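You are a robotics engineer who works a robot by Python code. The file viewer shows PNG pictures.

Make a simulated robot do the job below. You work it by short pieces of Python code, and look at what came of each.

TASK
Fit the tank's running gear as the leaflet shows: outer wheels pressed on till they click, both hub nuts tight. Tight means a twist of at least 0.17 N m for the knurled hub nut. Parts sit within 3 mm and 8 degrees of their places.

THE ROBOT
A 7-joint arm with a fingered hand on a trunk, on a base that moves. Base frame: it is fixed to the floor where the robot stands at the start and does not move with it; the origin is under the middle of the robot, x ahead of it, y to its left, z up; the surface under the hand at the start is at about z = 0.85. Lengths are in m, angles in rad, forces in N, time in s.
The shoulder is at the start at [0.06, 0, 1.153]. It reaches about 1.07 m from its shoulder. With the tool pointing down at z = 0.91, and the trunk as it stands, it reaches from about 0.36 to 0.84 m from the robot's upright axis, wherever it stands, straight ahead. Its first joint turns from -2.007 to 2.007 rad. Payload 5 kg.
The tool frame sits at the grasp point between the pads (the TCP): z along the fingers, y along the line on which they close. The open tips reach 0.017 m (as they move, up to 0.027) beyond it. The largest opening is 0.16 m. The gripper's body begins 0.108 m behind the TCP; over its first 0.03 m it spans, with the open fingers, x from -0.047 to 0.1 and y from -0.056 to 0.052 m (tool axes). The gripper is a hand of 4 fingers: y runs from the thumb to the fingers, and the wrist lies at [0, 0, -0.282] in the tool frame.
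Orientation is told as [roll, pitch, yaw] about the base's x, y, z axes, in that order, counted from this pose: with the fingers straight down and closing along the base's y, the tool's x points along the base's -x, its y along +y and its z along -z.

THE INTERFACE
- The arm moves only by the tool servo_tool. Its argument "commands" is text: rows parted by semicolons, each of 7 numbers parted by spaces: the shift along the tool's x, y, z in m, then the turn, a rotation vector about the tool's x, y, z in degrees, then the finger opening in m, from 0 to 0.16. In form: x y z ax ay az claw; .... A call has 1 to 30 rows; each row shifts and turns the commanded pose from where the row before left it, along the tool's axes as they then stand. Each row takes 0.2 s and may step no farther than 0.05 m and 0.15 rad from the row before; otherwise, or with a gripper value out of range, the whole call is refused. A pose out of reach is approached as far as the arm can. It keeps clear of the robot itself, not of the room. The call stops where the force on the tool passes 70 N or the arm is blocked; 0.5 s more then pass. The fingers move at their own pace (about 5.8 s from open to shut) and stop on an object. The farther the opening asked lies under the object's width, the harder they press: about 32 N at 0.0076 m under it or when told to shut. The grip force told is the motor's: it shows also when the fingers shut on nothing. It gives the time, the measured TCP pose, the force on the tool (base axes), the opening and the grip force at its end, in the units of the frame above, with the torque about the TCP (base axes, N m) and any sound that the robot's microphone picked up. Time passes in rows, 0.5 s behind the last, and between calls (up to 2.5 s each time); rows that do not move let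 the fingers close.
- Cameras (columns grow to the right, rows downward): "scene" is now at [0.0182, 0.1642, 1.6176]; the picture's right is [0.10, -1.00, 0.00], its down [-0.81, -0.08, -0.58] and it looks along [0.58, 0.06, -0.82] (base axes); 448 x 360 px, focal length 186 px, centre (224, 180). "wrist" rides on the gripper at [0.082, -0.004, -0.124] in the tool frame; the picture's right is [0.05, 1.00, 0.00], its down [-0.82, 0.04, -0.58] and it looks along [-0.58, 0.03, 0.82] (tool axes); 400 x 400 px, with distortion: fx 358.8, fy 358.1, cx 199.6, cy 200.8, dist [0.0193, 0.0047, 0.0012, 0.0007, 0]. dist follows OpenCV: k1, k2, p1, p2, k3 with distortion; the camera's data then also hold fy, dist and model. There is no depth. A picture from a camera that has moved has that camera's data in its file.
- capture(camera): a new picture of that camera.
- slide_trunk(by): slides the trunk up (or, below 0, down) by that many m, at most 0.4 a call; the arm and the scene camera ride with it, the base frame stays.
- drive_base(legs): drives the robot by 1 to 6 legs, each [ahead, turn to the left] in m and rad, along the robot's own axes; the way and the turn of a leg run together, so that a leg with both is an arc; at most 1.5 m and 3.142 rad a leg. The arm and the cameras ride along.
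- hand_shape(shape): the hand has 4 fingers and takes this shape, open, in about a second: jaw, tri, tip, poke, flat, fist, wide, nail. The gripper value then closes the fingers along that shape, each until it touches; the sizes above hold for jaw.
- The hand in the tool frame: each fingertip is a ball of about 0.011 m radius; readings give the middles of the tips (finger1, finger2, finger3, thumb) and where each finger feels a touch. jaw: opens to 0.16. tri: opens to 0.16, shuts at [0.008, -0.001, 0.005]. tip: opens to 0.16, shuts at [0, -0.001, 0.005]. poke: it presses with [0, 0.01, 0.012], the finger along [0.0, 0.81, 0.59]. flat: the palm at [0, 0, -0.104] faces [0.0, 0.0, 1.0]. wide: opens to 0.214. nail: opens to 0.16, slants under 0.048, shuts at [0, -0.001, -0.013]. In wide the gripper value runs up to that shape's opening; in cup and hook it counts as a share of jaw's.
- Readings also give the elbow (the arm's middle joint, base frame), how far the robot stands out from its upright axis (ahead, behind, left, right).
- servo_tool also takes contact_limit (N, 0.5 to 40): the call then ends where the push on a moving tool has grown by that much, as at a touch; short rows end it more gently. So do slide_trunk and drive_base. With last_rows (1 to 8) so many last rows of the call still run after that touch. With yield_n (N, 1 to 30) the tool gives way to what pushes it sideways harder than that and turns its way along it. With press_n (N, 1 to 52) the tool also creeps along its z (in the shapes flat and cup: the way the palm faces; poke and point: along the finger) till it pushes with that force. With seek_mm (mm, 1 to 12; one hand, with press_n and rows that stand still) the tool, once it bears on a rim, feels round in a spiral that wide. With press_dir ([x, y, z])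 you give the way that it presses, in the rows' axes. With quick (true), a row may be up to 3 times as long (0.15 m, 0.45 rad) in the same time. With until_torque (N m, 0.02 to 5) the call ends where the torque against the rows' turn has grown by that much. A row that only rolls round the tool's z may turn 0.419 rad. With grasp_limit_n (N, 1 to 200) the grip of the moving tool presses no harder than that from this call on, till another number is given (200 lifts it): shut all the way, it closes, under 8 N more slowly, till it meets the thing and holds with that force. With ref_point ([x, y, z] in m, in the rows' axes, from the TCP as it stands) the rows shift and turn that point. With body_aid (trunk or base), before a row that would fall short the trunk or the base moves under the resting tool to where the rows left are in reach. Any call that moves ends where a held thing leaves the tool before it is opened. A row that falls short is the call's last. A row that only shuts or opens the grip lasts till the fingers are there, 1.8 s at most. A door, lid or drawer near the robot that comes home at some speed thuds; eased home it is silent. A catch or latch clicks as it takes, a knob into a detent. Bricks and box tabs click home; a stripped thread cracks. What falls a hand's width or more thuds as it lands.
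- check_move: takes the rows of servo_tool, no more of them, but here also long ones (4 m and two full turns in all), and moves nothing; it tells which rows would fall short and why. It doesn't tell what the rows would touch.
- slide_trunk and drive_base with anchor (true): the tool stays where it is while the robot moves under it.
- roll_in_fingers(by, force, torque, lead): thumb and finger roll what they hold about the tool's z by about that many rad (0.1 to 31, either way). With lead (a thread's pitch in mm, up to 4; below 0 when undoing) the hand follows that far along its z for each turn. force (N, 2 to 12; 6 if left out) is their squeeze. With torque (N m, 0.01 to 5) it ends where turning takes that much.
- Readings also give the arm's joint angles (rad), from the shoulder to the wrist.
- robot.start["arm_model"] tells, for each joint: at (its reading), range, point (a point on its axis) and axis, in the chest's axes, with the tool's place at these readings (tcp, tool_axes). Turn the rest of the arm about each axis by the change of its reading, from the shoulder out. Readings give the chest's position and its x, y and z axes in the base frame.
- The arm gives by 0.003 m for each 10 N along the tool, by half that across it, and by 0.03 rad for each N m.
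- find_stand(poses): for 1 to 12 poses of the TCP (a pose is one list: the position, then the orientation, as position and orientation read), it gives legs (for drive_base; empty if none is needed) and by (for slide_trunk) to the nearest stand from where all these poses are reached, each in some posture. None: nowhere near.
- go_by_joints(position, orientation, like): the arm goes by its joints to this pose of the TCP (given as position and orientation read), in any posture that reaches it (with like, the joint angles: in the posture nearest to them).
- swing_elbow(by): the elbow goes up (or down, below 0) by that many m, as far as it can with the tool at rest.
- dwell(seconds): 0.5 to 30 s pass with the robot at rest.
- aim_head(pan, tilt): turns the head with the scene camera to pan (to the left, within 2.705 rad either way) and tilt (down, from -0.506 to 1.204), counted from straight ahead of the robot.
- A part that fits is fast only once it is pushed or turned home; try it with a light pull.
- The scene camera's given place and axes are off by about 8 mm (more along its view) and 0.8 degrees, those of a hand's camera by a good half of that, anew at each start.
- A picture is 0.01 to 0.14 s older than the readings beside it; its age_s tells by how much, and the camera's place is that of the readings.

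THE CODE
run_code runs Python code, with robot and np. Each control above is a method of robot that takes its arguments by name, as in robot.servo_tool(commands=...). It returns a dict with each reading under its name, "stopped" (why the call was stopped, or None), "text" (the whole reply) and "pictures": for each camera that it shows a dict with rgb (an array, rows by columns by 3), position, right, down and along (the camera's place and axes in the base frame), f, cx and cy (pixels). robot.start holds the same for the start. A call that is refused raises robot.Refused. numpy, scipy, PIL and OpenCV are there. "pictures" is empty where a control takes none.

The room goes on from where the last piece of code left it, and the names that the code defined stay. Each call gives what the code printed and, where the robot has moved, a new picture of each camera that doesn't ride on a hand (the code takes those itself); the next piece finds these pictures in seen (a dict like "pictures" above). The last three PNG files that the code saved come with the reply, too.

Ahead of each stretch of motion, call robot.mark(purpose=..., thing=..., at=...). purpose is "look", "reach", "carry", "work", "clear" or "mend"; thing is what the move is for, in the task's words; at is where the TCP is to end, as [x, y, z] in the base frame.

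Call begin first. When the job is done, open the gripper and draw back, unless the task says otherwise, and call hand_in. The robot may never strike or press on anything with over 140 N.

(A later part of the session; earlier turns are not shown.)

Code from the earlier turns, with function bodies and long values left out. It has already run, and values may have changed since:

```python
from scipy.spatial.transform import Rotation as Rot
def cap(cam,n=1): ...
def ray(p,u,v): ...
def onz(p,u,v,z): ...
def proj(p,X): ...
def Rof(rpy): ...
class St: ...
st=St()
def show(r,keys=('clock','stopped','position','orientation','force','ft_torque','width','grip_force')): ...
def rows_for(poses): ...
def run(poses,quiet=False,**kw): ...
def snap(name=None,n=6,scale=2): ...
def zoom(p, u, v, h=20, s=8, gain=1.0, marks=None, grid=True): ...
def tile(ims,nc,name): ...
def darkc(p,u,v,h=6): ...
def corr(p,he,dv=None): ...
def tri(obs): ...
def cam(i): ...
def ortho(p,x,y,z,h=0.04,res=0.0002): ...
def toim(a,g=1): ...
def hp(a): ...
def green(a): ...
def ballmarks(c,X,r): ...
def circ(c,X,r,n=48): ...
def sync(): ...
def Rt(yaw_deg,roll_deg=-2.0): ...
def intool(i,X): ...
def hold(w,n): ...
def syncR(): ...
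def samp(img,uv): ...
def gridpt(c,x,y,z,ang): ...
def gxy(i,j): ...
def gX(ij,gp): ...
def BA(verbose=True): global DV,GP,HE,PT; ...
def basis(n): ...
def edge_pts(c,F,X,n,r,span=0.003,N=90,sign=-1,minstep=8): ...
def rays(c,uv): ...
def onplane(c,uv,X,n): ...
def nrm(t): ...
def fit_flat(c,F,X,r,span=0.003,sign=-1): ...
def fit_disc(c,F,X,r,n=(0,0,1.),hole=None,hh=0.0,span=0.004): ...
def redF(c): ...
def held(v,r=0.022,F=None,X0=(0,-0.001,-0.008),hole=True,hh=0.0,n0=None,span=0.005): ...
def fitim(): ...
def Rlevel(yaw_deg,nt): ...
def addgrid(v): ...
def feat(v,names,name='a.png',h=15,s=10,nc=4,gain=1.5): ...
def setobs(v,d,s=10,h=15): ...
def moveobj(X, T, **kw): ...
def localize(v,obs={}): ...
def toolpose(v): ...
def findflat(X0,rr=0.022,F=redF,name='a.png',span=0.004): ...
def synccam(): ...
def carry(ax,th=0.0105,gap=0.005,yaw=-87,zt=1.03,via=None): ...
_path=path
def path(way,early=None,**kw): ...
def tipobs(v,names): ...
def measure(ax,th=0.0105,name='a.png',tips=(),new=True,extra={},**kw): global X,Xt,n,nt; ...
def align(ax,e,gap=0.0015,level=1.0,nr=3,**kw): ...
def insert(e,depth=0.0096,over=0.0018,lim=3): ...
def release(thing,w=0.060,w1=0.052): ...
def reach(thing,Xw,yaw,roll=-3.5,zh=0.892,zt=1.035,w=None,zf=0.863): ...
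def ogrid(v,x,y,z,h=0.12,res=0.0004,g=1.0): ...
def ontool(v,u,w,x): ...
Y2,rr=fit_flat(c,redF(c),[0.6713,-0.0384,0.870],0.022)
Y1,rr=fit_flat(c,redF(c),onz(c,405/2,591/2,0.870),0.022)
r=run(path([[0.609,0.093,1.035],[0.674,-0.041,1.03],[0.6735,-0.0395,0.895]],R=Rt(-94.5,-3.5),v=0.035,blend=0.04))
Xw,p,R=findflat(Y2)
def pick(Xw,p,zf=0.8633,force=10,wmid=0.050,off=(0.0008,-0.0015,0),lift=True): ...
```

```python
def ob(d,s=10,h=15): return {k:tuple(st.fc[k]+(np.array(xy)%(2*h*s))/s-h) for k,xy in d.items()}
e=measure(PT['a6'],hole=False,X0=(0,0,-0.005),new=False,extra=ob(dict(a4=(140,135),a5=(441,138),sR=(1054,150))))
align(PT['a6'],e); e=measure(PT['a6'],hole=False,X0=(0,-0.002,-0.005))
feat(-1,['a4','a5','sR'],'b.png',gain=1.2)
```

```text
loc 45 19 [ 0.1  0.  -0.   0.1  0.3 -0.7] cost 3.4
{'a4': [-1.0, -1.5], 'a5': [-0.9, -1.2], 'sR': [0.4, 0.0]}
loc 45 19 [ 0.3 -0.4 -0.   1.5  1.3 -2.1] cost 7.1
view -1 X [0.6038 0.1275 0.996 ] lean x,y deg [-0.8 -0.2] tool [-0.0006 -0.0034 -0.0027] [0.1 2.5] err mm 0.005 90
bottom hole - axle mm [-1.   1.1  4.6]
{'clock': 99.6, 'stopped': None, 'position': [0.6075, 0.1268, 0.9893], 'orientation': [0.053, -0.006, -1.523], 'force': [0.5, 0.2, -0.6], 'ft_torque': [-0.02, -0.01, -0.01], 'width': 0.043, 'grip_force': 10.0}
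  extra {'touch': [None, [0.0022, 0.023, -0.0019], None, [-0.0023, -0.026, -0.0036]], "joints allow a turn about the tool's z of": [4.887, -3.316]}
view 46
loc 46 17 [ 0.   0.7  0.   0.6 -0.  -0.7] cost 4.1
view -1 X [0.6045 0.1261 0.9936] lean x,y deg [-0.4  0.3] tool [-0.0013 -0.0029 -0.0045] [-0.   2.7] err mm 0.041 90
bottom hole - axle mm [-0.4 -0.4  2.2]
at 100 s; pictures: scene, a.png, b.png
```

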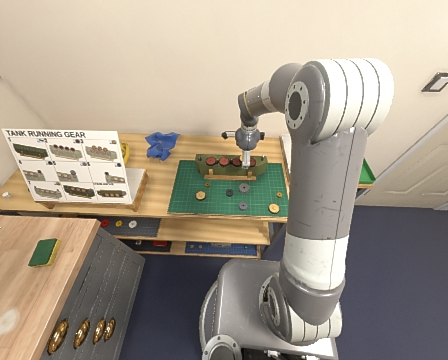

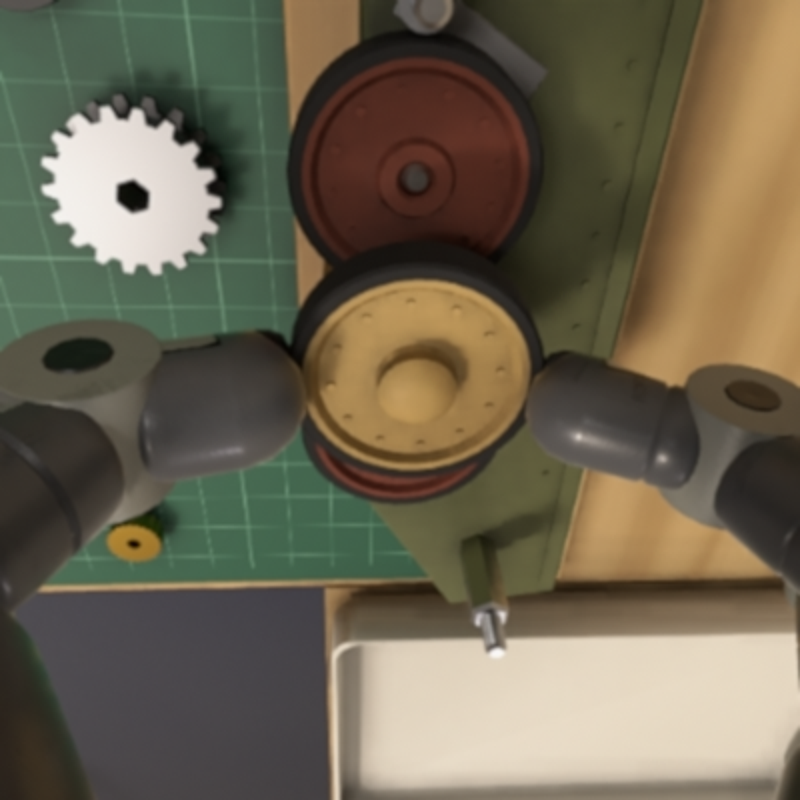

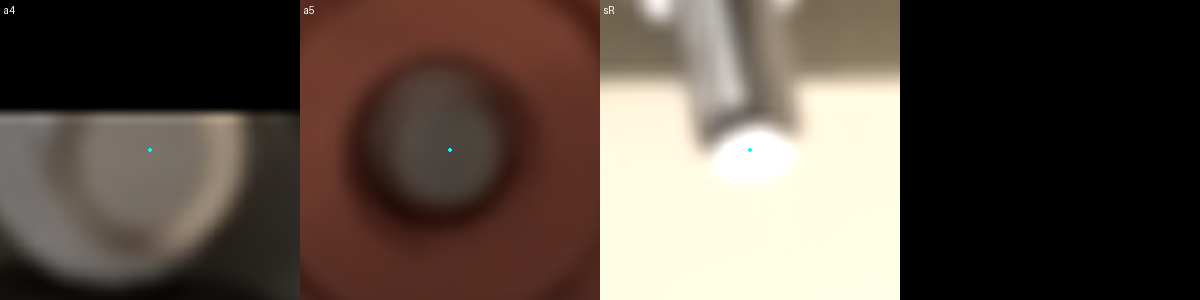

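```python
r=insert(np.array([-0.0002,-0.0005,e[2]]),lim=5); print(r['text'][-300:]); e=measure(PT['a6'],hole=False,X0=(0,-0.002,-0.005))
```

```text
{'clock': 102.1, 'stopped': "stopped in row 9: the force on the tool changed by as much as was asked; the commanded pose now lies on the row's line, as far along as the tool got", 'position': [0.6072, 0.1261, 0.979], 'orientation': [0.051, -0.007, -1.523], 'force': [0.4, -0.1, 1.0], 'ft_torque': [-0.01, 0.13, 0.01], 'width': 0.043, 'grip_force': 10.2}
  extra {'touch': [None, [0.0017, 0.0229, -0.0022], None, [-0.0016, -0.0262, -0.003]], "joints allow a turn about the tool's z of": [4.887, -3.316], 'heard': 'snap', 'stopped in row 9': "the force on the tool changed by as much as was asked; the commanded pose now lies on the row's line, as far along as the tool got"}
t position: [0.0003, -0.0004, 1.1527]
chest axes: [[1.0, 0.0, 0.0], [0.0, 1.0, -0.0001], [0.0, 0.0001, 1.0]]
head pan, tilt: [0.096, 0.953]
heard: snap
stopped in row 9: the force on the tool changed by as much as was asked; the commanded pose now lies on the row's line, as far along as the tool got
view 47
loc 47 14 [-0.1  0.3 -0.1  0.8  0.3  0. ] cost 2.0
view -1 X [0.6046 0.1266 0.9825] lean x,y deg [-0.1  0.2] tool [ 0.0003 -0.0022 -0.0037] [-0.2  2.9] err mm 0.046 90
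bottom hole - axle mm [-0.3  0.2 -8.9]
at 102 s; pictures: scene, a.png
```

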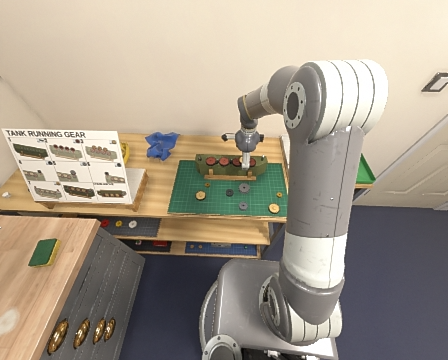

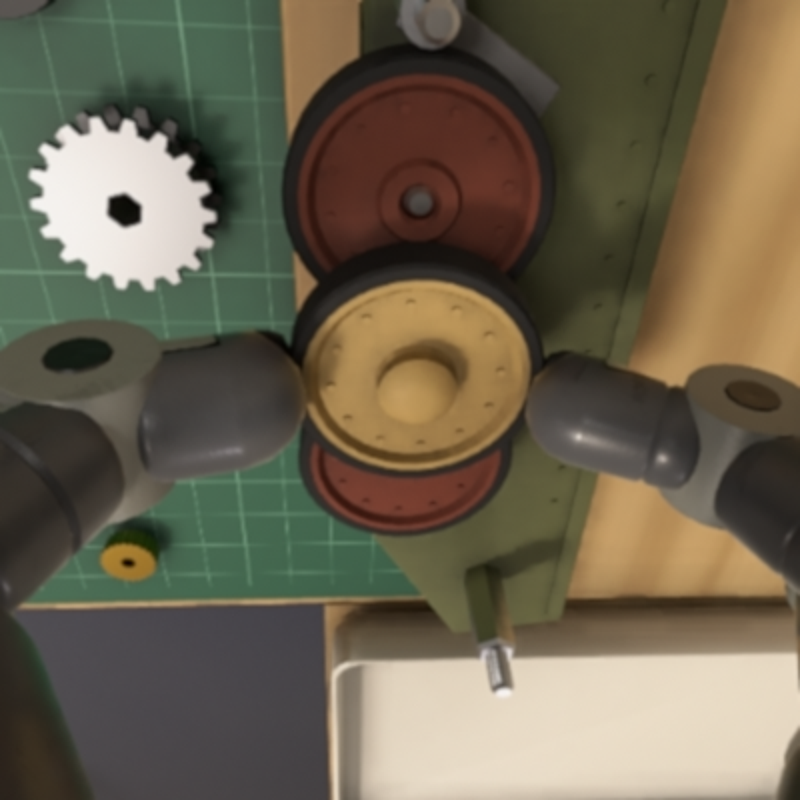

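```python
def presshome(thing,ax):
    robot.mark(purpose='work',thing=thing+': press home, light pull',at=st.p.round(4).tolist())
    r=run([(st.p-[0,0,z],st.R,st.w) for z in (0.001,0.002,0.003,0.0035,0.0035)],contact_limit=16)
    return measure(ax,hole=False,X0=(0,-0.001,-0.006))
e=presshome('outer wheel (tan), first',PT['a6'])
```

```text
{'clock': 103.2, 'stopped': None, 'position': [0.6072, 0.1261, 0.9787], 'orientation': [0.054, -0.008, -1.522], 'force': [-1.5, -0.5, 7.3], 'ft_torque': [-0.03, 0.1, 0.01], 'width': 0.0387, 'grip_force': 9.7}
  extra {'touch': [None, [0.0018, 0.0232, -0.0023], None, [-0.0027, -0.0269, -0.0036]], "joints allow a turn about the tool's z of": [4.887, -3.316]}
view 48
loc 48 13 [-0.1  0.4 -0.1  0.9  0.4  0.5] cost 1.9
view -1 X [0.6046 0.1267 0.9826] lean x,y deg [-0.   0.1] tool [ 0.0003 -0.0023 -0.0041] [-0.3  3. ] err mm 0.04 90
bottom hole - axle mm [-0.3  0.3 -8.8]
at 103 s; pictures: scene, a.png
```

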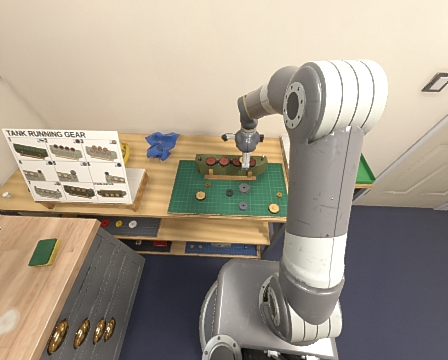

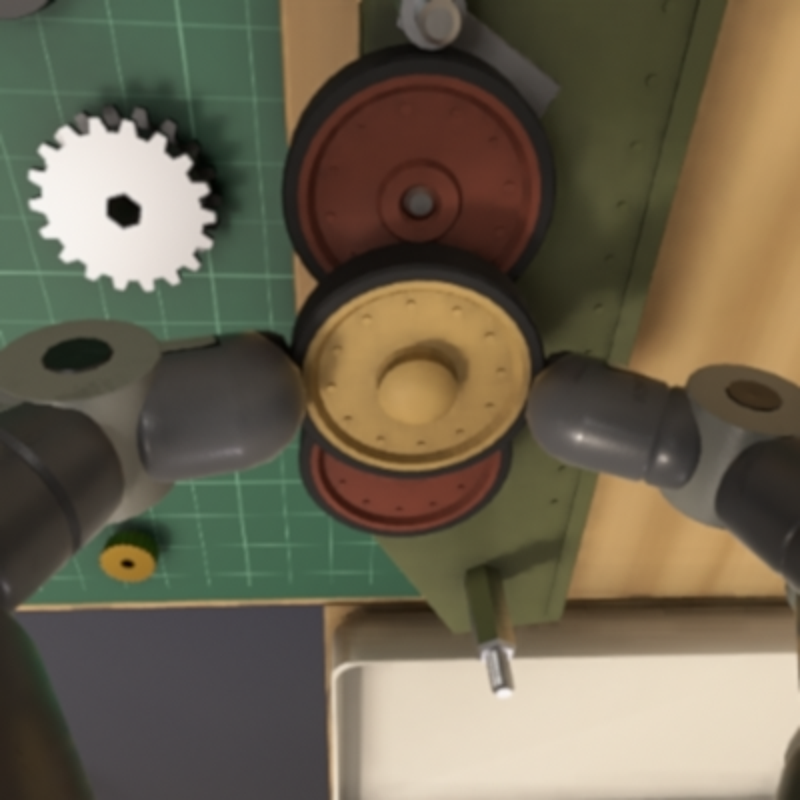

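```python
def zon(v,u,w,xy):
    c=cam(v); zs=np.arange(0.85,1.05,0.0001); uv=proj(c,np.c_[np.tile(xy[:2],(len(zs),1)),zs]); d=np.hypot(uv[:,0]-u,uv[:,1]-w); return round(zs[d.argmin()],4),round(d.min(),1)
print('shoulder',zon(28,418.5/2-.25,523/2-.25,PT['a4']),zon(35,424/2-.25,511/2-.25,PT['a6']),'collar',zon(28,403/2-.25,583/2-.25,PT['a5']),zon(35,405/2-.25,566/2-.25,PT['a7']))
r=run([(st.p+[0,0,z],st.R,st.w) for z in (0.002,0.0035,0.0045,0.005,0.005,0.005)])
e=measure(PT['a6'],hole=False,X0=(0,-0.001,-0.006))
```

```text
shoulder (np.float64(0.9714), np.float64(0.2)) (np.float64(0.9709), np.float64(0.3)) collar (np.float64(0.9588), np.float64(0.6)) (np.float64(0.9593), np.float64(0.7))
{'clock': 104.5, 'stopped': None, 'position': [0.6072, 0.1261, 0.9791], 'orientation': [0.049, -0.009, -1.523], 'force': [0.0, -0.5, -1.4], 'ft_torque': [0.01, 0.09, -0.01], 'width': 0.0433, 'grip_force': 10.1}
  extra {'mean force': [-0.06, -0.69, -1.96], 'touch': [None, [0.0018, 0.0236, -0.0011], None, [-0.002, -0.0256, -0.0043]], "joints allow a turn about the tool's z of": [4.887, -3.316]}
view 49
loc 49 15 [-0.1  0.3 -0.1  0.9  0.1  0.2] cost 2.2
view -1 X [0.6046 0.1267 0.9826] lean x,y deg [-0.1  0.1] tool [ 0.0003 -0.0023 -0.0037] [-0.3  2.7] err mm 0.042 90
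bottom hole - axle mm [-0.3  0.3 -8.8]
at 105 s; pictures: scene, a.png
```

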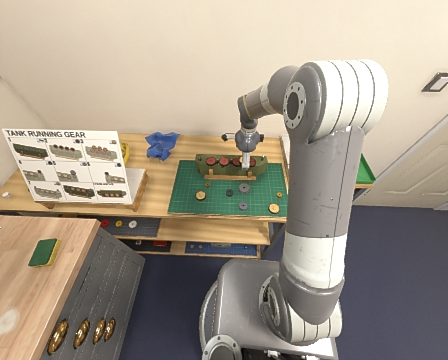

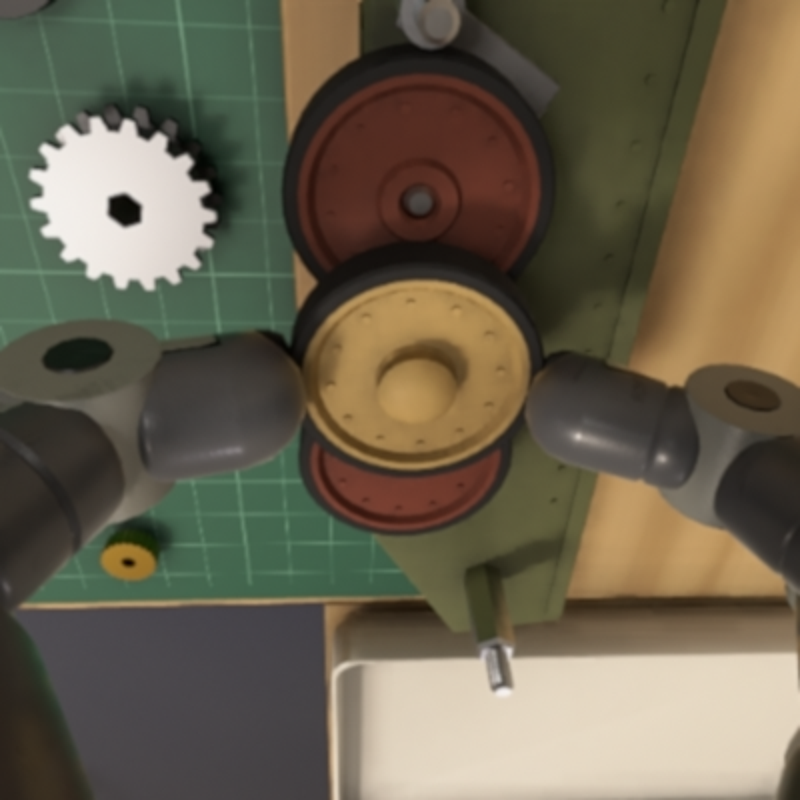

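```python
c=cam(2); Y3,rr=fit_flat(c,redF(c),onz(c,100,345,0.870),0.022); print(Y3,rr)
release('outer wheel (tan), first',w=0.058)
reach('outer wheel (tan), second',Y3,-75,zt=1.04)
Xw,p,R=findflat(Y3)
```

```text
[ 0.43084465 -0.02411593  0.87      ] 0.02257690954194132
{'clock': 105.8, 'stopped': None, 'position': [0.6083, 0.1279, 1.0003], 'orientation': [0.055, -0.006, -1.523], 'force': [-0.1, 0.0, 0.1], 'ft_torque': [0.01, 0.0, 0.02], 'width': 0.0565, 'grip_force': 0.0}
  extra {"joints allow a turn about the tool's z of": [4.887, -3.316]}
{'clock': 108.9, 'stopped': None, 'position': [0.4331, -0.0265, 0.8932], 'orientation': [0.058, 0.006, -1.306], 'force': [0.0, 0.0, 0.1], 'ft_torque': [-0.02, 0.0, 0.01], 'width': 0.0573, 'grip_force': 0.1}
  extra {"joints allow a turn about the tool's z of": [5.236, -3.316]}
[[0.0297, 0.1236, -0.0159], [0.0006, 0.0393, -0.0042], [-0.0306, 0.1247, -0.015], [0.0001, -0.0402, -0.0065]]
view 50
loc 50 15 [ 0.7  0.5  0.4  0.4 -0.4 -0.6] cost 6.9
part [ 0.4311 -0.0244  0.87  ] r 0.022 tcp [ 0.4319 -0.0263  0.8929]
at 109 s; pictures: scene, a.png
```

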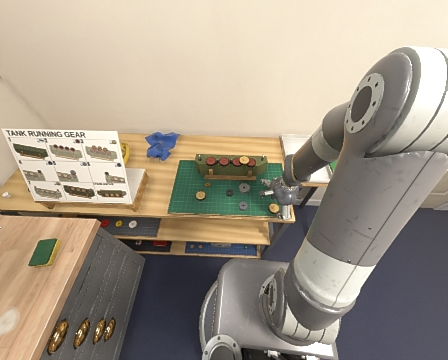

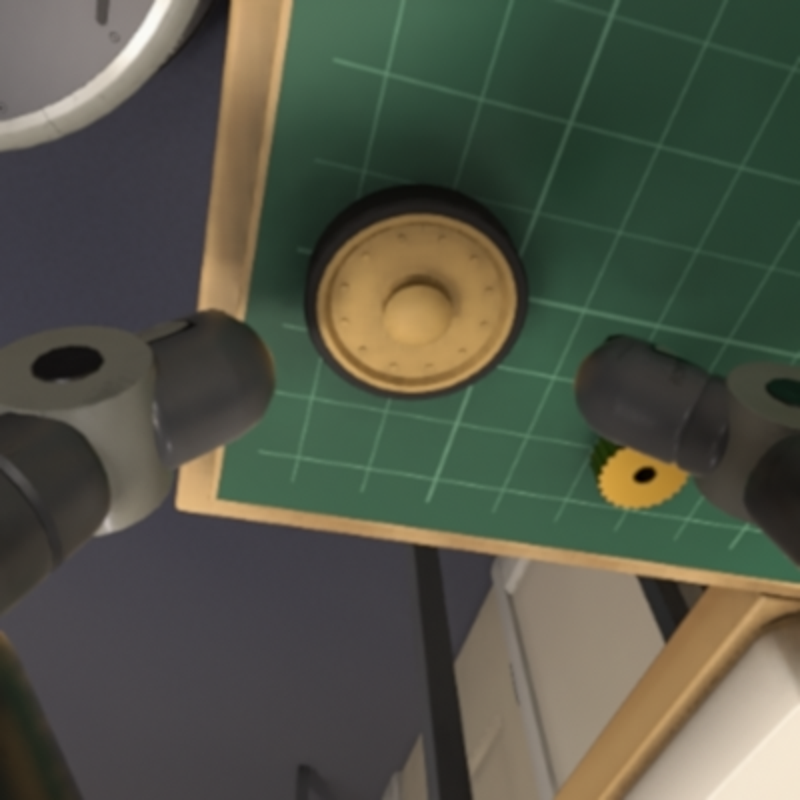

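```python
TK=dict(hole=False,X0=(0,-0.001,-0.006),r=0.02208)
if pick(Xw,p): localize(-1); X,n,Xt,nt=held(-1,**TK); fitim().save('b.png')
```

```text
{'clock': 111.0, 'stopped': None, 'position': [0.4318, -0.0253, 0.8623], 'orientation': [0.056, 0.005, -1.305], 'force': [-0.6, 0.1, -0.1], 'ft_torque': [-0.01, 0.01, 0.02], 'width': 0.0501, 'grip_force': 0.1}
  extra {"joints allow a turn about the tool's z of": [4.887, -3.491]}
[[0.0297, 0.1236, -0.0159], [0.0006, 0.0347, -0.0093], [-0.0298, 0.123, -0.0125], [0.0007, -0.0374, -0.0125]]
view 51
{'clock': 112.3, 'stopped': None, 'position': [0.432, -0.0252, 0.865], 'orientation': [0.057, 0.005, -1.305], 'force': [0.1, 0.0, 4.2], 'ft_torque': [0.06, -0.12, -0.01], 'width': 0.0406, 'grip_force': 7.4}
  extra {'mean force': [0.13, -0.02, 1.06], 'touch': [None, [0.0016, 0.0248, -0.0043], None, [0.0, -0.024, -0.0106]], "joints allow a turn about the tool's z of": [4.887, -3.491]}
[[0.0294, 0.11, -0.0038], [0.0004, 0.0313, -0.0116], [-0.0304, 0.1057, 0.0002], [0.0001, -0.0327, -0.0142]]
{'clock': 113.5, 'stopped': None, 'position': [0.4323, -0.0244, 0.8825], 'orientation': [0.056, 0.005, -1.305], 'force': [-0.6, 0.4, -0.1], 'ft_torque': [0.01, 0.01, 0.02], 'width': 0.0389, 'grip_force': 10.2}
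  extra {'touch': [None, [0.0013, 0.0248, -0.002], None, [-0.0016, -0.0226, -0.0068]], "joints allow a turn about the tool's z of": [5.236, -3.316]}
[[0.0291, 0.0945, 0.0051], [0.0005, 0.0313, -0.0116], [-0.0299, 0.104, 0.0011], [0.0003, -0.0323, -0.0145]]
view 52
loc 52 10 [-1.2 -0.3  0.4 -0.3  0.   0.2] cost 6.6
view -1 X [ 0.4335 -0.0239  0.8889] lean x,y deg [5.6 1.7] tool [ 0.0002  0.0028 -0.0059] [0.4 9.1] err mm 0.043 90
at 114 s; pictures: scene, a.png, b.png
```

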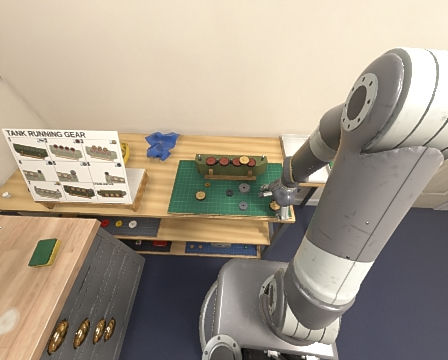

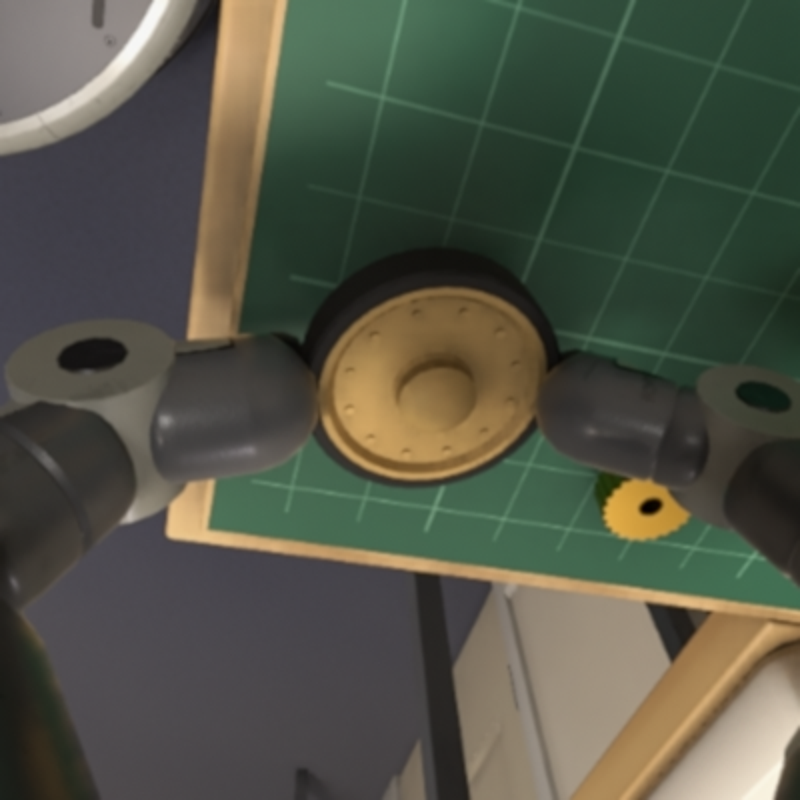

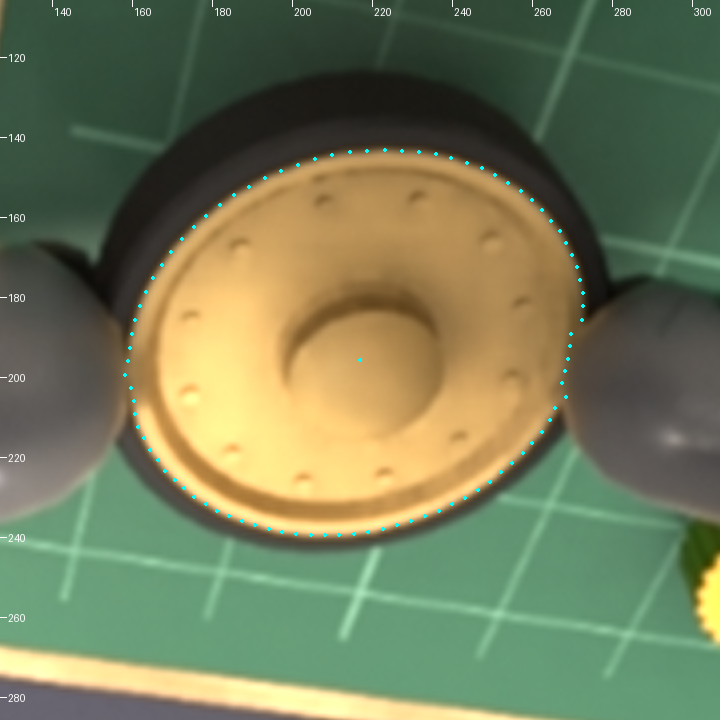

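```python
robot.mark(purpose='carry',thing='outer wheel (tan), second',at=[0.6,0.188,0.977])
carry(PT['a4'],zt=1.045); e=measure(PT['a4'],**TK)
feat(-1,['a2','a3','sR'],'b.png',gain=1.2)
```

```text
{'clock': 117.8, 'stopped': None, 'position': [0.6012, 0.1881, 0.99], 'orientation': [0.154, 0.004, -1.513], 'force': [0.7, -0.5, -1.2], 'ft_torque': [-0.01, 0.01, 0.0], 'width': 0.0389, 'grip_force': 10.5}
  extra {'touch': [None, [0.0011, 0.0246, -0.0009], None, [-0.001, -0.0232, -0.0068]], "joints allow a turn about the tool's z of": [4.538, -3.665]}
[[0.0304, 0.0942, 0.0054], [0.0005, 0.0313, -0.0116], [-0.0296, 0.0966, 0.0044], [0.0003, -0.0323, -0.0145]]
view 53
loc 53 33 [-0.3 -0.7 -0.1  0.9  0.4 -0.8] cost 5.0
view -1 X [0.6005 0.1882 0.9963] lean x,y deg [-0.   0.1] tool [ 0.0008  0.0007 -0.0064] [0.4 8.8] err mm 0.047 90
bottom hole - axle mm [-0.6 -0.2  5. ]
at 118 s; pictures: scene, a.png, b.png
```

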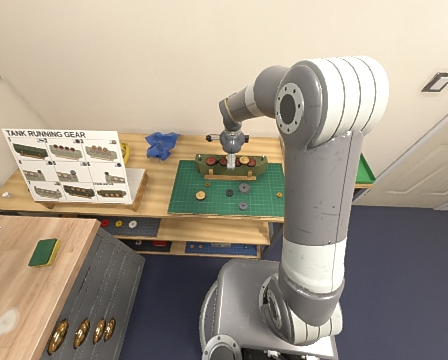

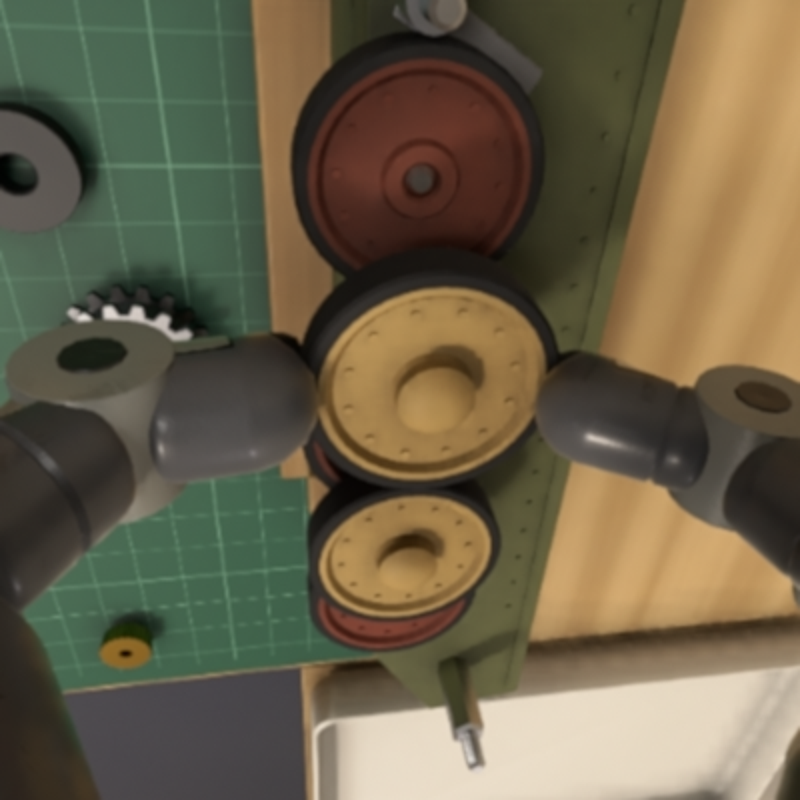

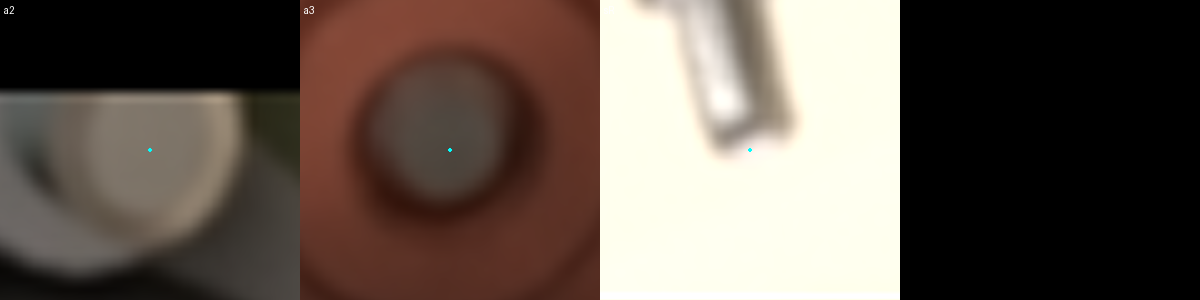

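```python
r=insert(np.array([-0.0005,-0.0006,e[2]]),lim=5); e=measure(PT['a4'],**TK)
```

```text
{'clock': 120.5, 'stopped': "stopped in row 10: the force on the tool changed by as much as was asked; the commanded pose now lies on the row's line, as far along as the tool got", 'position': [0.6006, 0.189, 0.9763], 'orientation': [0.155, 0.004, -1.513], 'force': [0.2, -0.1, 1.9], 'ft_torque': [0.0, -0.05, -0.01], 'width': 0.0393, 'grip_force': 10.6}
  extra {'touch': [None, [0.0012, 0.0245, -0.0012], None, [-0.0008, -0.0235, -0.0067]], "joints allow a turn about the tool's z of": [4.538, -3.665], 'heard': 'snap', 'stopped in row 10': "the force on the tool changed by as much as was asked; the commanded pose now lies on the row's line, as far along as the tool got"}
view 54
loc 54 34 [-0.4 -0.6 -0.1  1.4  0.1 -1.2] cost 4.7
view -1 X [0.6012 0.1884 0.9825] lean x,y deg [0.2 0.2] tool [-0.      0.0019 -0.0061] [0.5 9.1] err mm 0.046 90
bottom hole - axle mm [ 0.1  0.1 -8.8]
at 121 s; pictures: scene, a.png
```

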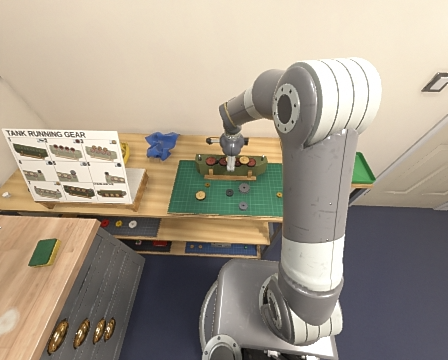

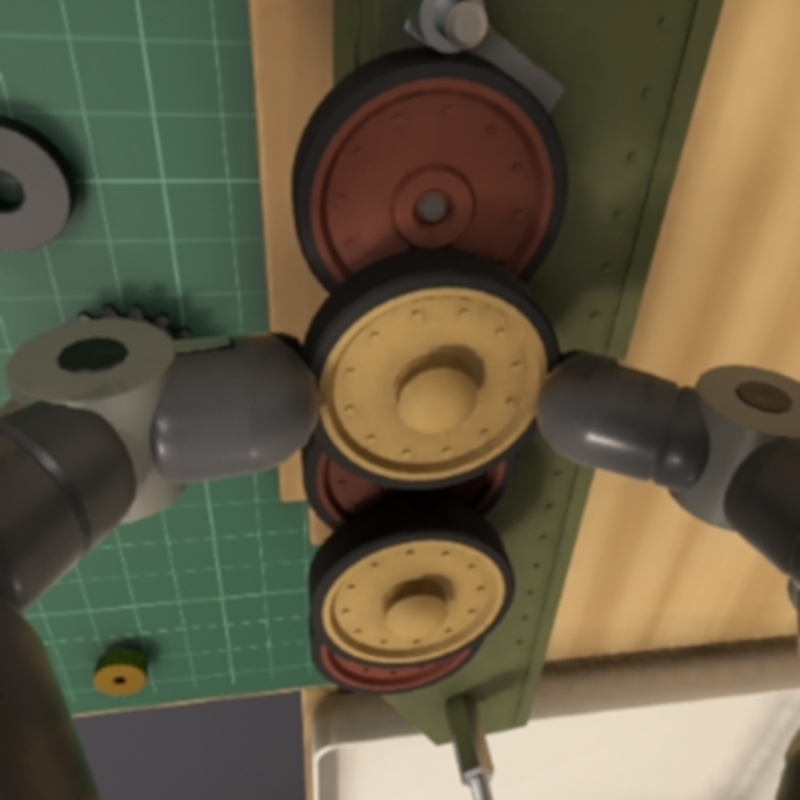

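```python
def presspull(thing,ax):
    robot.mark(purpose='work',thing=thing+': press home, light pull',at=st.p.round(4).tolist())
    r=run([(st.p-[0,0,z],st.R,st.w) for z in (0.0015,0.003,0.0035,0.0015,-0.0005,-0.0018,-0.0018,-0.0018)])
    return r,measure(ax,**TK)
r,e=presspull('outer wheel (tan), second',PT['a4'])
if e[2]<-0.0083 and r['mean force'][2]<-0.8:
    release('outer wheel (tan), second',w=0.058)
    reach('outer wheel (tan), third',Y1,-45,zt=1.04)
    Xw,p,R=findflat(Y1)
```

```text
{'clock': 122.2, 'stopped': None, 'position': [0.6007, 0.189, 0.9766], 'orientation': [0.152, 0.002, -1.511], 'force': [0.4, -0.8, -4.1], 'ft_torque': [-0.03, 0.05, -0.04], 'width': 0.0389, 'grip_force': 9.7}
  extra {'mean force': [0.13, -0.26, -3.57], 'touch': [None, [0.0011, 0.0253, -0.0004], None, [-0.0016, -0.0227, -0.0087]], "joints allow a turn about the tool's z of": [4.538, -3.665]}
view 55
loc 55 35 [-0.8 -0.2  0.7 -0.1  1.   0.3] cost 5.6
view -1 X [0.601  0.1884 0.9824] lean x,y deg [0.  0.2] tool [-0.0004  0.0018 -0.0048] [0.3 8.7] err mm 0.046 90
bottom hole - axle mm [-0.1  0.  -8.9]
{'clock': 123.5, 'stopped': None, 'position': [0.601, 0.1897, 0.9984], 'orientation': [0.153, 0.004, -1.511], 'force': [0.6, -0.4, -0.1], 'ft_torque': [-0.03, -0.01, -0.03], 'width': 0.0565, 'grip_force': 0.0}
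  extra {"joints allow a turn about the tool's z of": [4.538, -3.491]}
{'clock': 126.4, 'stopped': None, 'position': [0.4655, 0.3177, 0.8903], 'orientation': [0.063, 0.002, -0.789], 'force': [-0.4, -0.4, -0.1], 'ft_torque': [-0.01, 0.02, 0.0], 'width': 0.0578, 'grip_force': 0.1}
  extra {"joints allow a turn about the tool's z of": [4.887, -3.316]}
[[0.0302, 0.1241, -0.0142], [-0.0001, 0.0404, -0.0042], [-0.0303, 0.1246, -0.0151], [0.0005, -0.0414, -0.0061]]
view 56
loc 56 39 [ 1.5 -0.4 -0.2  0.4  2.3  0.5] cost 8.7
part [0.464 0.317 0.87 ] r 0.0221 tcp [0.4665 0.3183 0.8909]
at 126 s; pictures: scene, a.png
```

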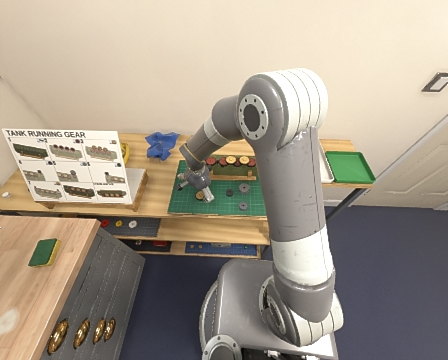

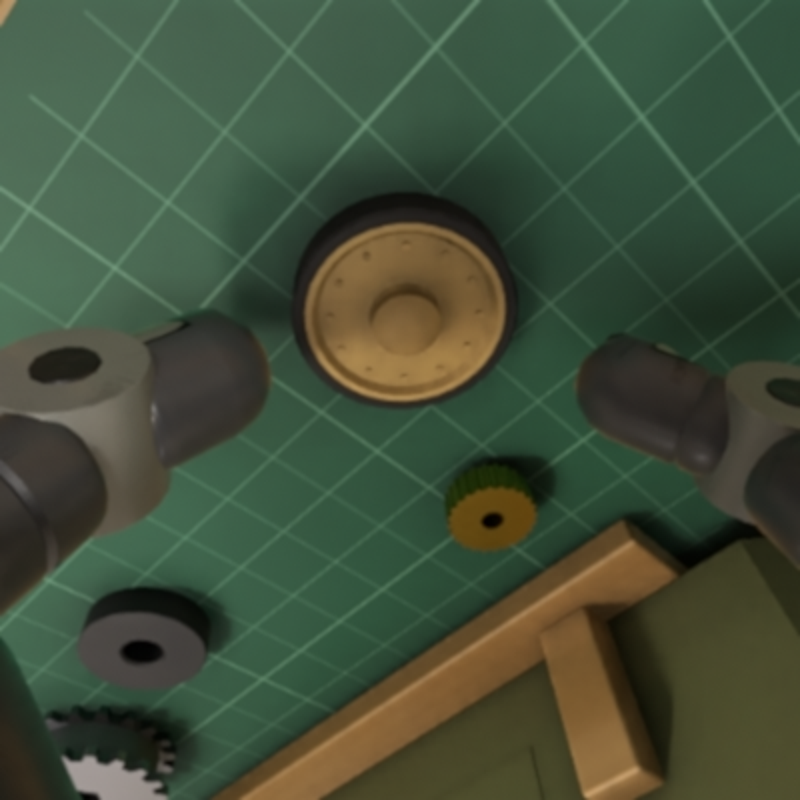

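```python
if pick(Xw,p): localize(-1); X,n,Xt,nt=held(-1,**TK); fitim().save('b.png')
```

```text
{'clock': 128.7, 'stopped': None, 'position': [0.4655, 0.3167, 0.8635], 'orientation': [0.063, 0.002, -0.789], 'force': [-0.2, -0.5, 1.0], 'ft_torque': [0.01, 0.01, 0.0], 'width': 0.0453, 'grip_force': 2.3}
  extra {'touch': [None, [0.0009, 0.0242, -0.006], None, [-0.0016, -0.024, -0.0115]], "joints allow a turn about the tool's z of": [4.712, -3.316]}
[[0.0299, 0.1117, -0.0049], [-0.0001, 0.0307, -0.0119], [-0.0299, 0.1132, -0.0056], [0.0001, -0.0356, -0.0141]]
view 57
{'clock': 129.6, 'stopped': None, 'position': [0.4654, 0.3172, 0.8636], 'orientation': [0.068, 0.003, -0.789], 'force': [0.2, -1.0, 4.5], 'ft_torque': [0.07, -0.07, 0.02], 'width': 0.0411, 'grip_force': 8.4}
  extra {'mean force': [0.29, -0.45, 2.25], 'touch': [None, [0.0009, 0.0251, -0.0045], None, [-0.0009, -0.0246, -0.0122]], "joints allow a turn about the tool's z of": [4.712, -3.316]}
[[0.03, 0.1111, -0.0042], [-0.0001, 0.0307, -0.0119], [-0.0301, 0.1078, -0.0031], [-0.0002, -0.0327, -0.014]]
{'clock': 130.8, 'stopped': None, 'position': [0.4656, 0.3176, 0.8833], 'orientation': [0.067, 0.001, -0.787], 'force': [-0.4, 0.2, -0.2], 'ft_torque': [-0.03, 0.01, -0.03], 'width': 0.04, 'grip_force': 10.4}
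  extra {'touch': [None, [0.002, 0.025, -0.0025], None, [-0.0014, -0.024, -0.0125]], "joints allow a turn about the tool's z of": [4.887, -3.316]}
[[0.0295, 0.097, 0.0039], [0.0003, 0.0306, -0.0105], [-0.0304, 0.0952, 0.0033], [-0.0002, -0.0327, -0.014]]
view 58
loc 58 32 [ 0.9 -0.1  0.4  0.5  1.4 -0.6] cost 7.0
view -1 X [0.4652 0.3183 0.8902] lean x,y deg [6.  4.7] tool [ 0.0015  0.0001 -0.0065] [-0.8 11.4] err mm 0.044 90
at 131 s; pictures: scene, a.png, b.png
```

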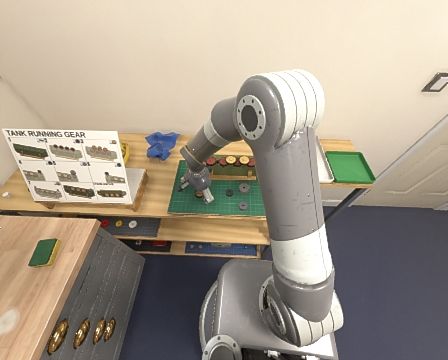

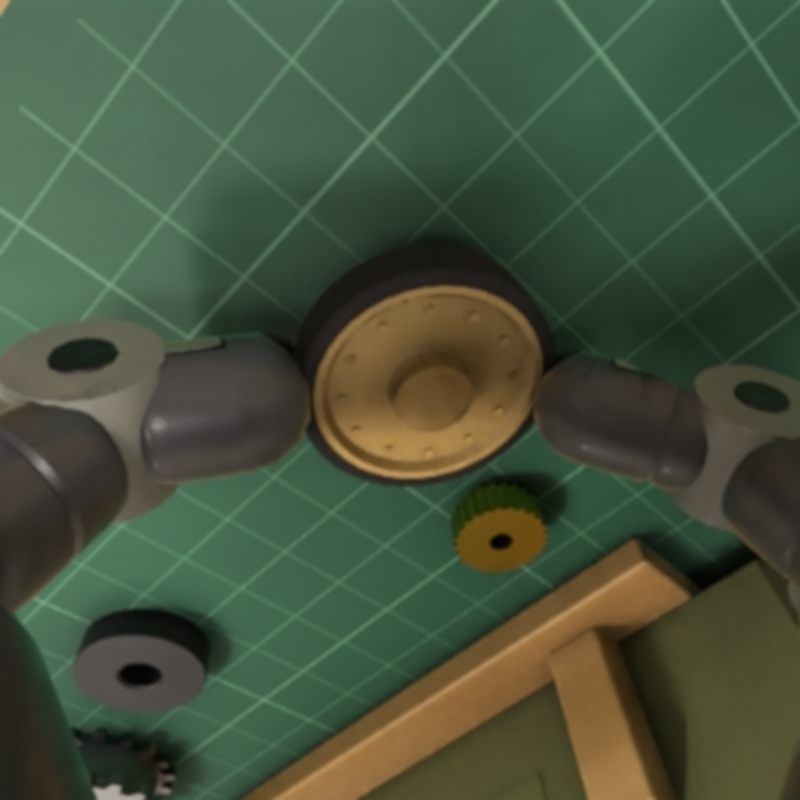

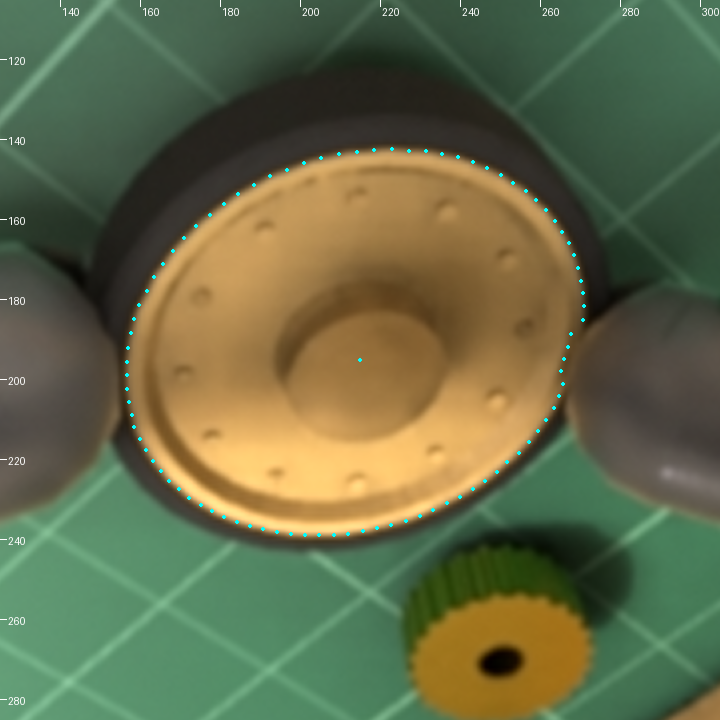

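```python
st.r0=0.0
def path(way,**kw):
    ps=_path(way,**kw)
    if len(way)>1:
        n_=len(ps); R2=ps[-1][1]; rv=Rot.from_matrix(st.R.T@R2).as_rotvec(); i0=int(n_*st.r0)
        m=min(n_,max(int(n_*0.78),i0+int(np.ceil(np.linalg.norm(rv)/0.13))+1))
        ps=[(p_,st.R@Rot.from_rotvec(rv*np.clip((i-i0)/max(1,m-1-i0),0,1)).as_matrix(),w_) for i,(p_,_,w_) in enumerate(ps)]
    st.r0=0.0
    return ps
robot.mark(purpose='carry',thing='outer wheel (tan), third',at=[0.597,0.25,0.977])
st.r0=0.3
carry(PT['a2'],zt=1.045,via=[[0.467,0.317,1.045]]); e=measure(PT['a2'],**TK)
feat(-1,['a1','sL','n1'],'b.png',gain=1.2)
```

```text
{'clock': 134.3, 'stopped': None, 'position': [0.5957, 0.2476, 0.9886], 'orientation': [0.199, -0.018, -1.525], 'force': [-0.1, 0.4, -0.7], 'ft_torque': [-0.02, 0.01, -0.01], 'width': 0.04, 'grip_force': 9.6}
  extra {'touch': [None, [0.0021, 0.0255, -0.002], None, [-0.0013, -0.0243, -0.0119]], "joints allow a turn about the tool's z of": [4.363, -3.665]}
[[0.0314, 0.0954, 0.0039], [0.0003, 0.0296, -0.0117], [-0.0304, 0.0952, 0.0033], [-0.0002, -0.0327, -0.014]]
view 59
loc 59 46 [ 0.5  0.1  0.2  1.  -0.4 -0.3] cost 5.0
view -1 X [0.5951 0.2491 0.9969] lean x,y deg [-0.9  0.1] tool [ 0.0013  0.0006 -0.0082] [-0.8 10.6] err mm 0.049 90
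bottom hole - axle mm [-1.9 -1.3  5.4]
at 134 s; pictures: scene, a.png, b.png
```

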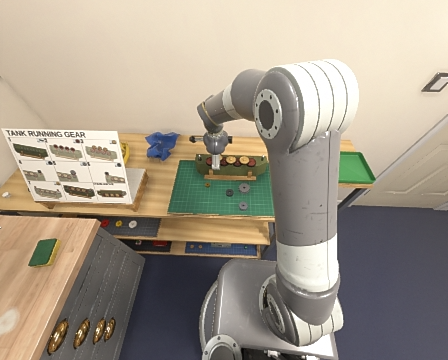

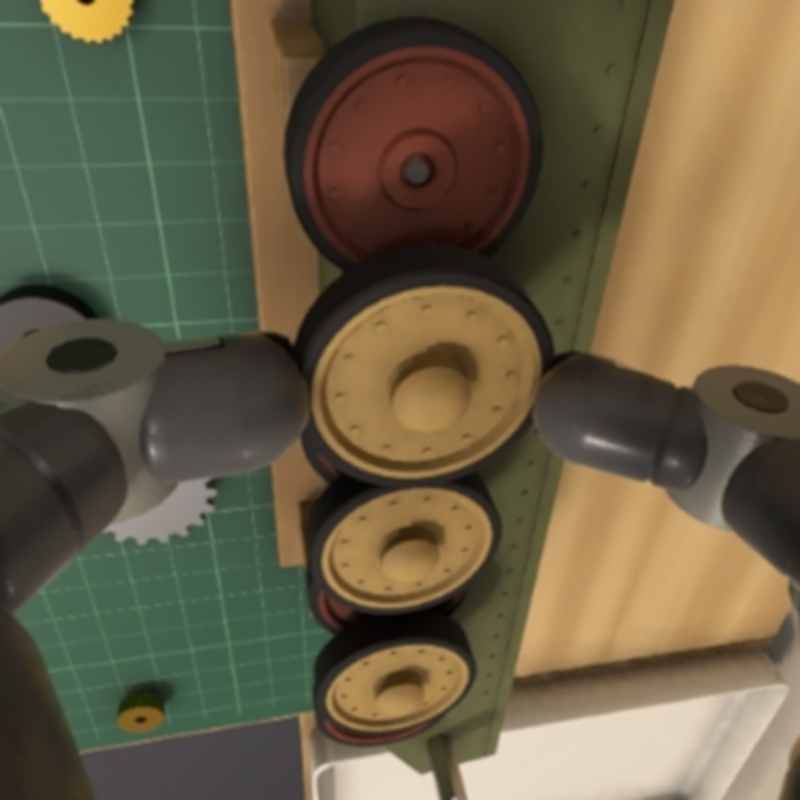

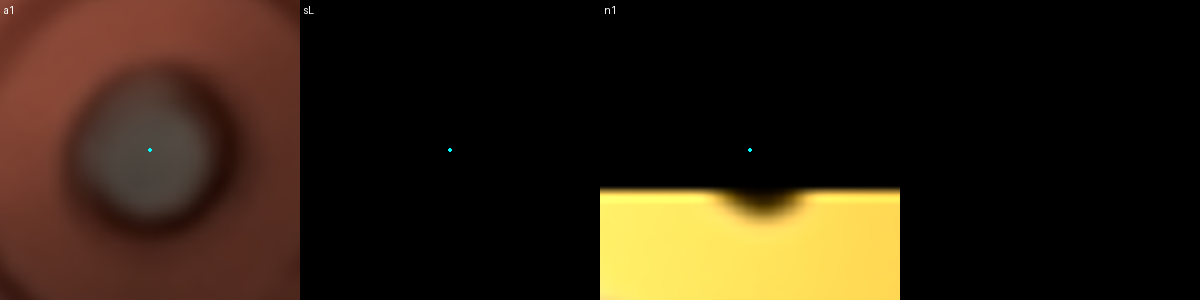

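```python
align(PT['a2'],e,gap=0.002); e=measure(PT['a2'],**TK)
if np.abs(e[:2]).max()<0.0011:
    r=insert(e,lim=5); e=measure(PT['a2'],**TK)
```

```text
{'clock': 135.3, 'stopped': None, 'position': [0.5988, 0.2509, 0.9864], 'orientation': [0.185, -0.011, -1.521], 'force': [-0.5, -0.1, -0.4], 'ft_torque': [-0.01, 0.02, 0.03], 'width': 0.04, 'grip_force': 10.2}
  extra {'touch': [None, [0.0017, 0.0253, -0.0013], None, [-0.0019, -0.0239, -0.0112]], "joints allow a turn about the tool's z of": [4.363, -3.665]}
view 60
loc 60 47 [-0.2  0.1  0.3  1.1  1.   0.6] cost 4.6
view -1 X [0.5977 0.2513 0.9936] lean x,y deg [-0.  -0.3] tool [ 0.0003  0.0004 -0.0069] [-0.9 10.5] err mm 0.038 90
bottom hole - axle mm [0.5 1.1 2.1]
{'clock': 137.9, 'stopped': "stopped in row 9: the force on the tool changed by as much as was asked; the commanded pose now lies on the row's line, as far along as the tool got", 'position': [0.5987, 0.2509, 0.9746], 'orientation': [0.183, -0.011, -1.521], 'force': [-1.6, 0.3, 1.0], 'ft_torque': [-0.01, 0.06, 0.0], 'width': 0.0404, 'grip_force': 9.9}
  extra {'touch': [None, [0.0016, 0.0239, -0.0017], None, [-0.0021, -0.0239, -0.0124]], "joints allow a turn about the tool's z of": [4.363, -3.665], 'heard': 'snap', 'stopped in row 9': "the force on the tool changed by as much as was asked; the commanded pose now lies on the row's line, as far along as the tool got"}
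view 61
loc 61 42 [ 0.   0.8  0.3  2.2  0.6 -0.1] cost 5.7
view -1 X [0.5972 0.2502 0.9823] lean x,y deg [0.  0.1] tool [-0.0014 -0.0002 -0.0076] [-0.4 10.5] err mm 0.044 90
bottom hole - axle mm [-0.  -0.1 -9.2]
at 138 s; pictures: scene, a.png
```

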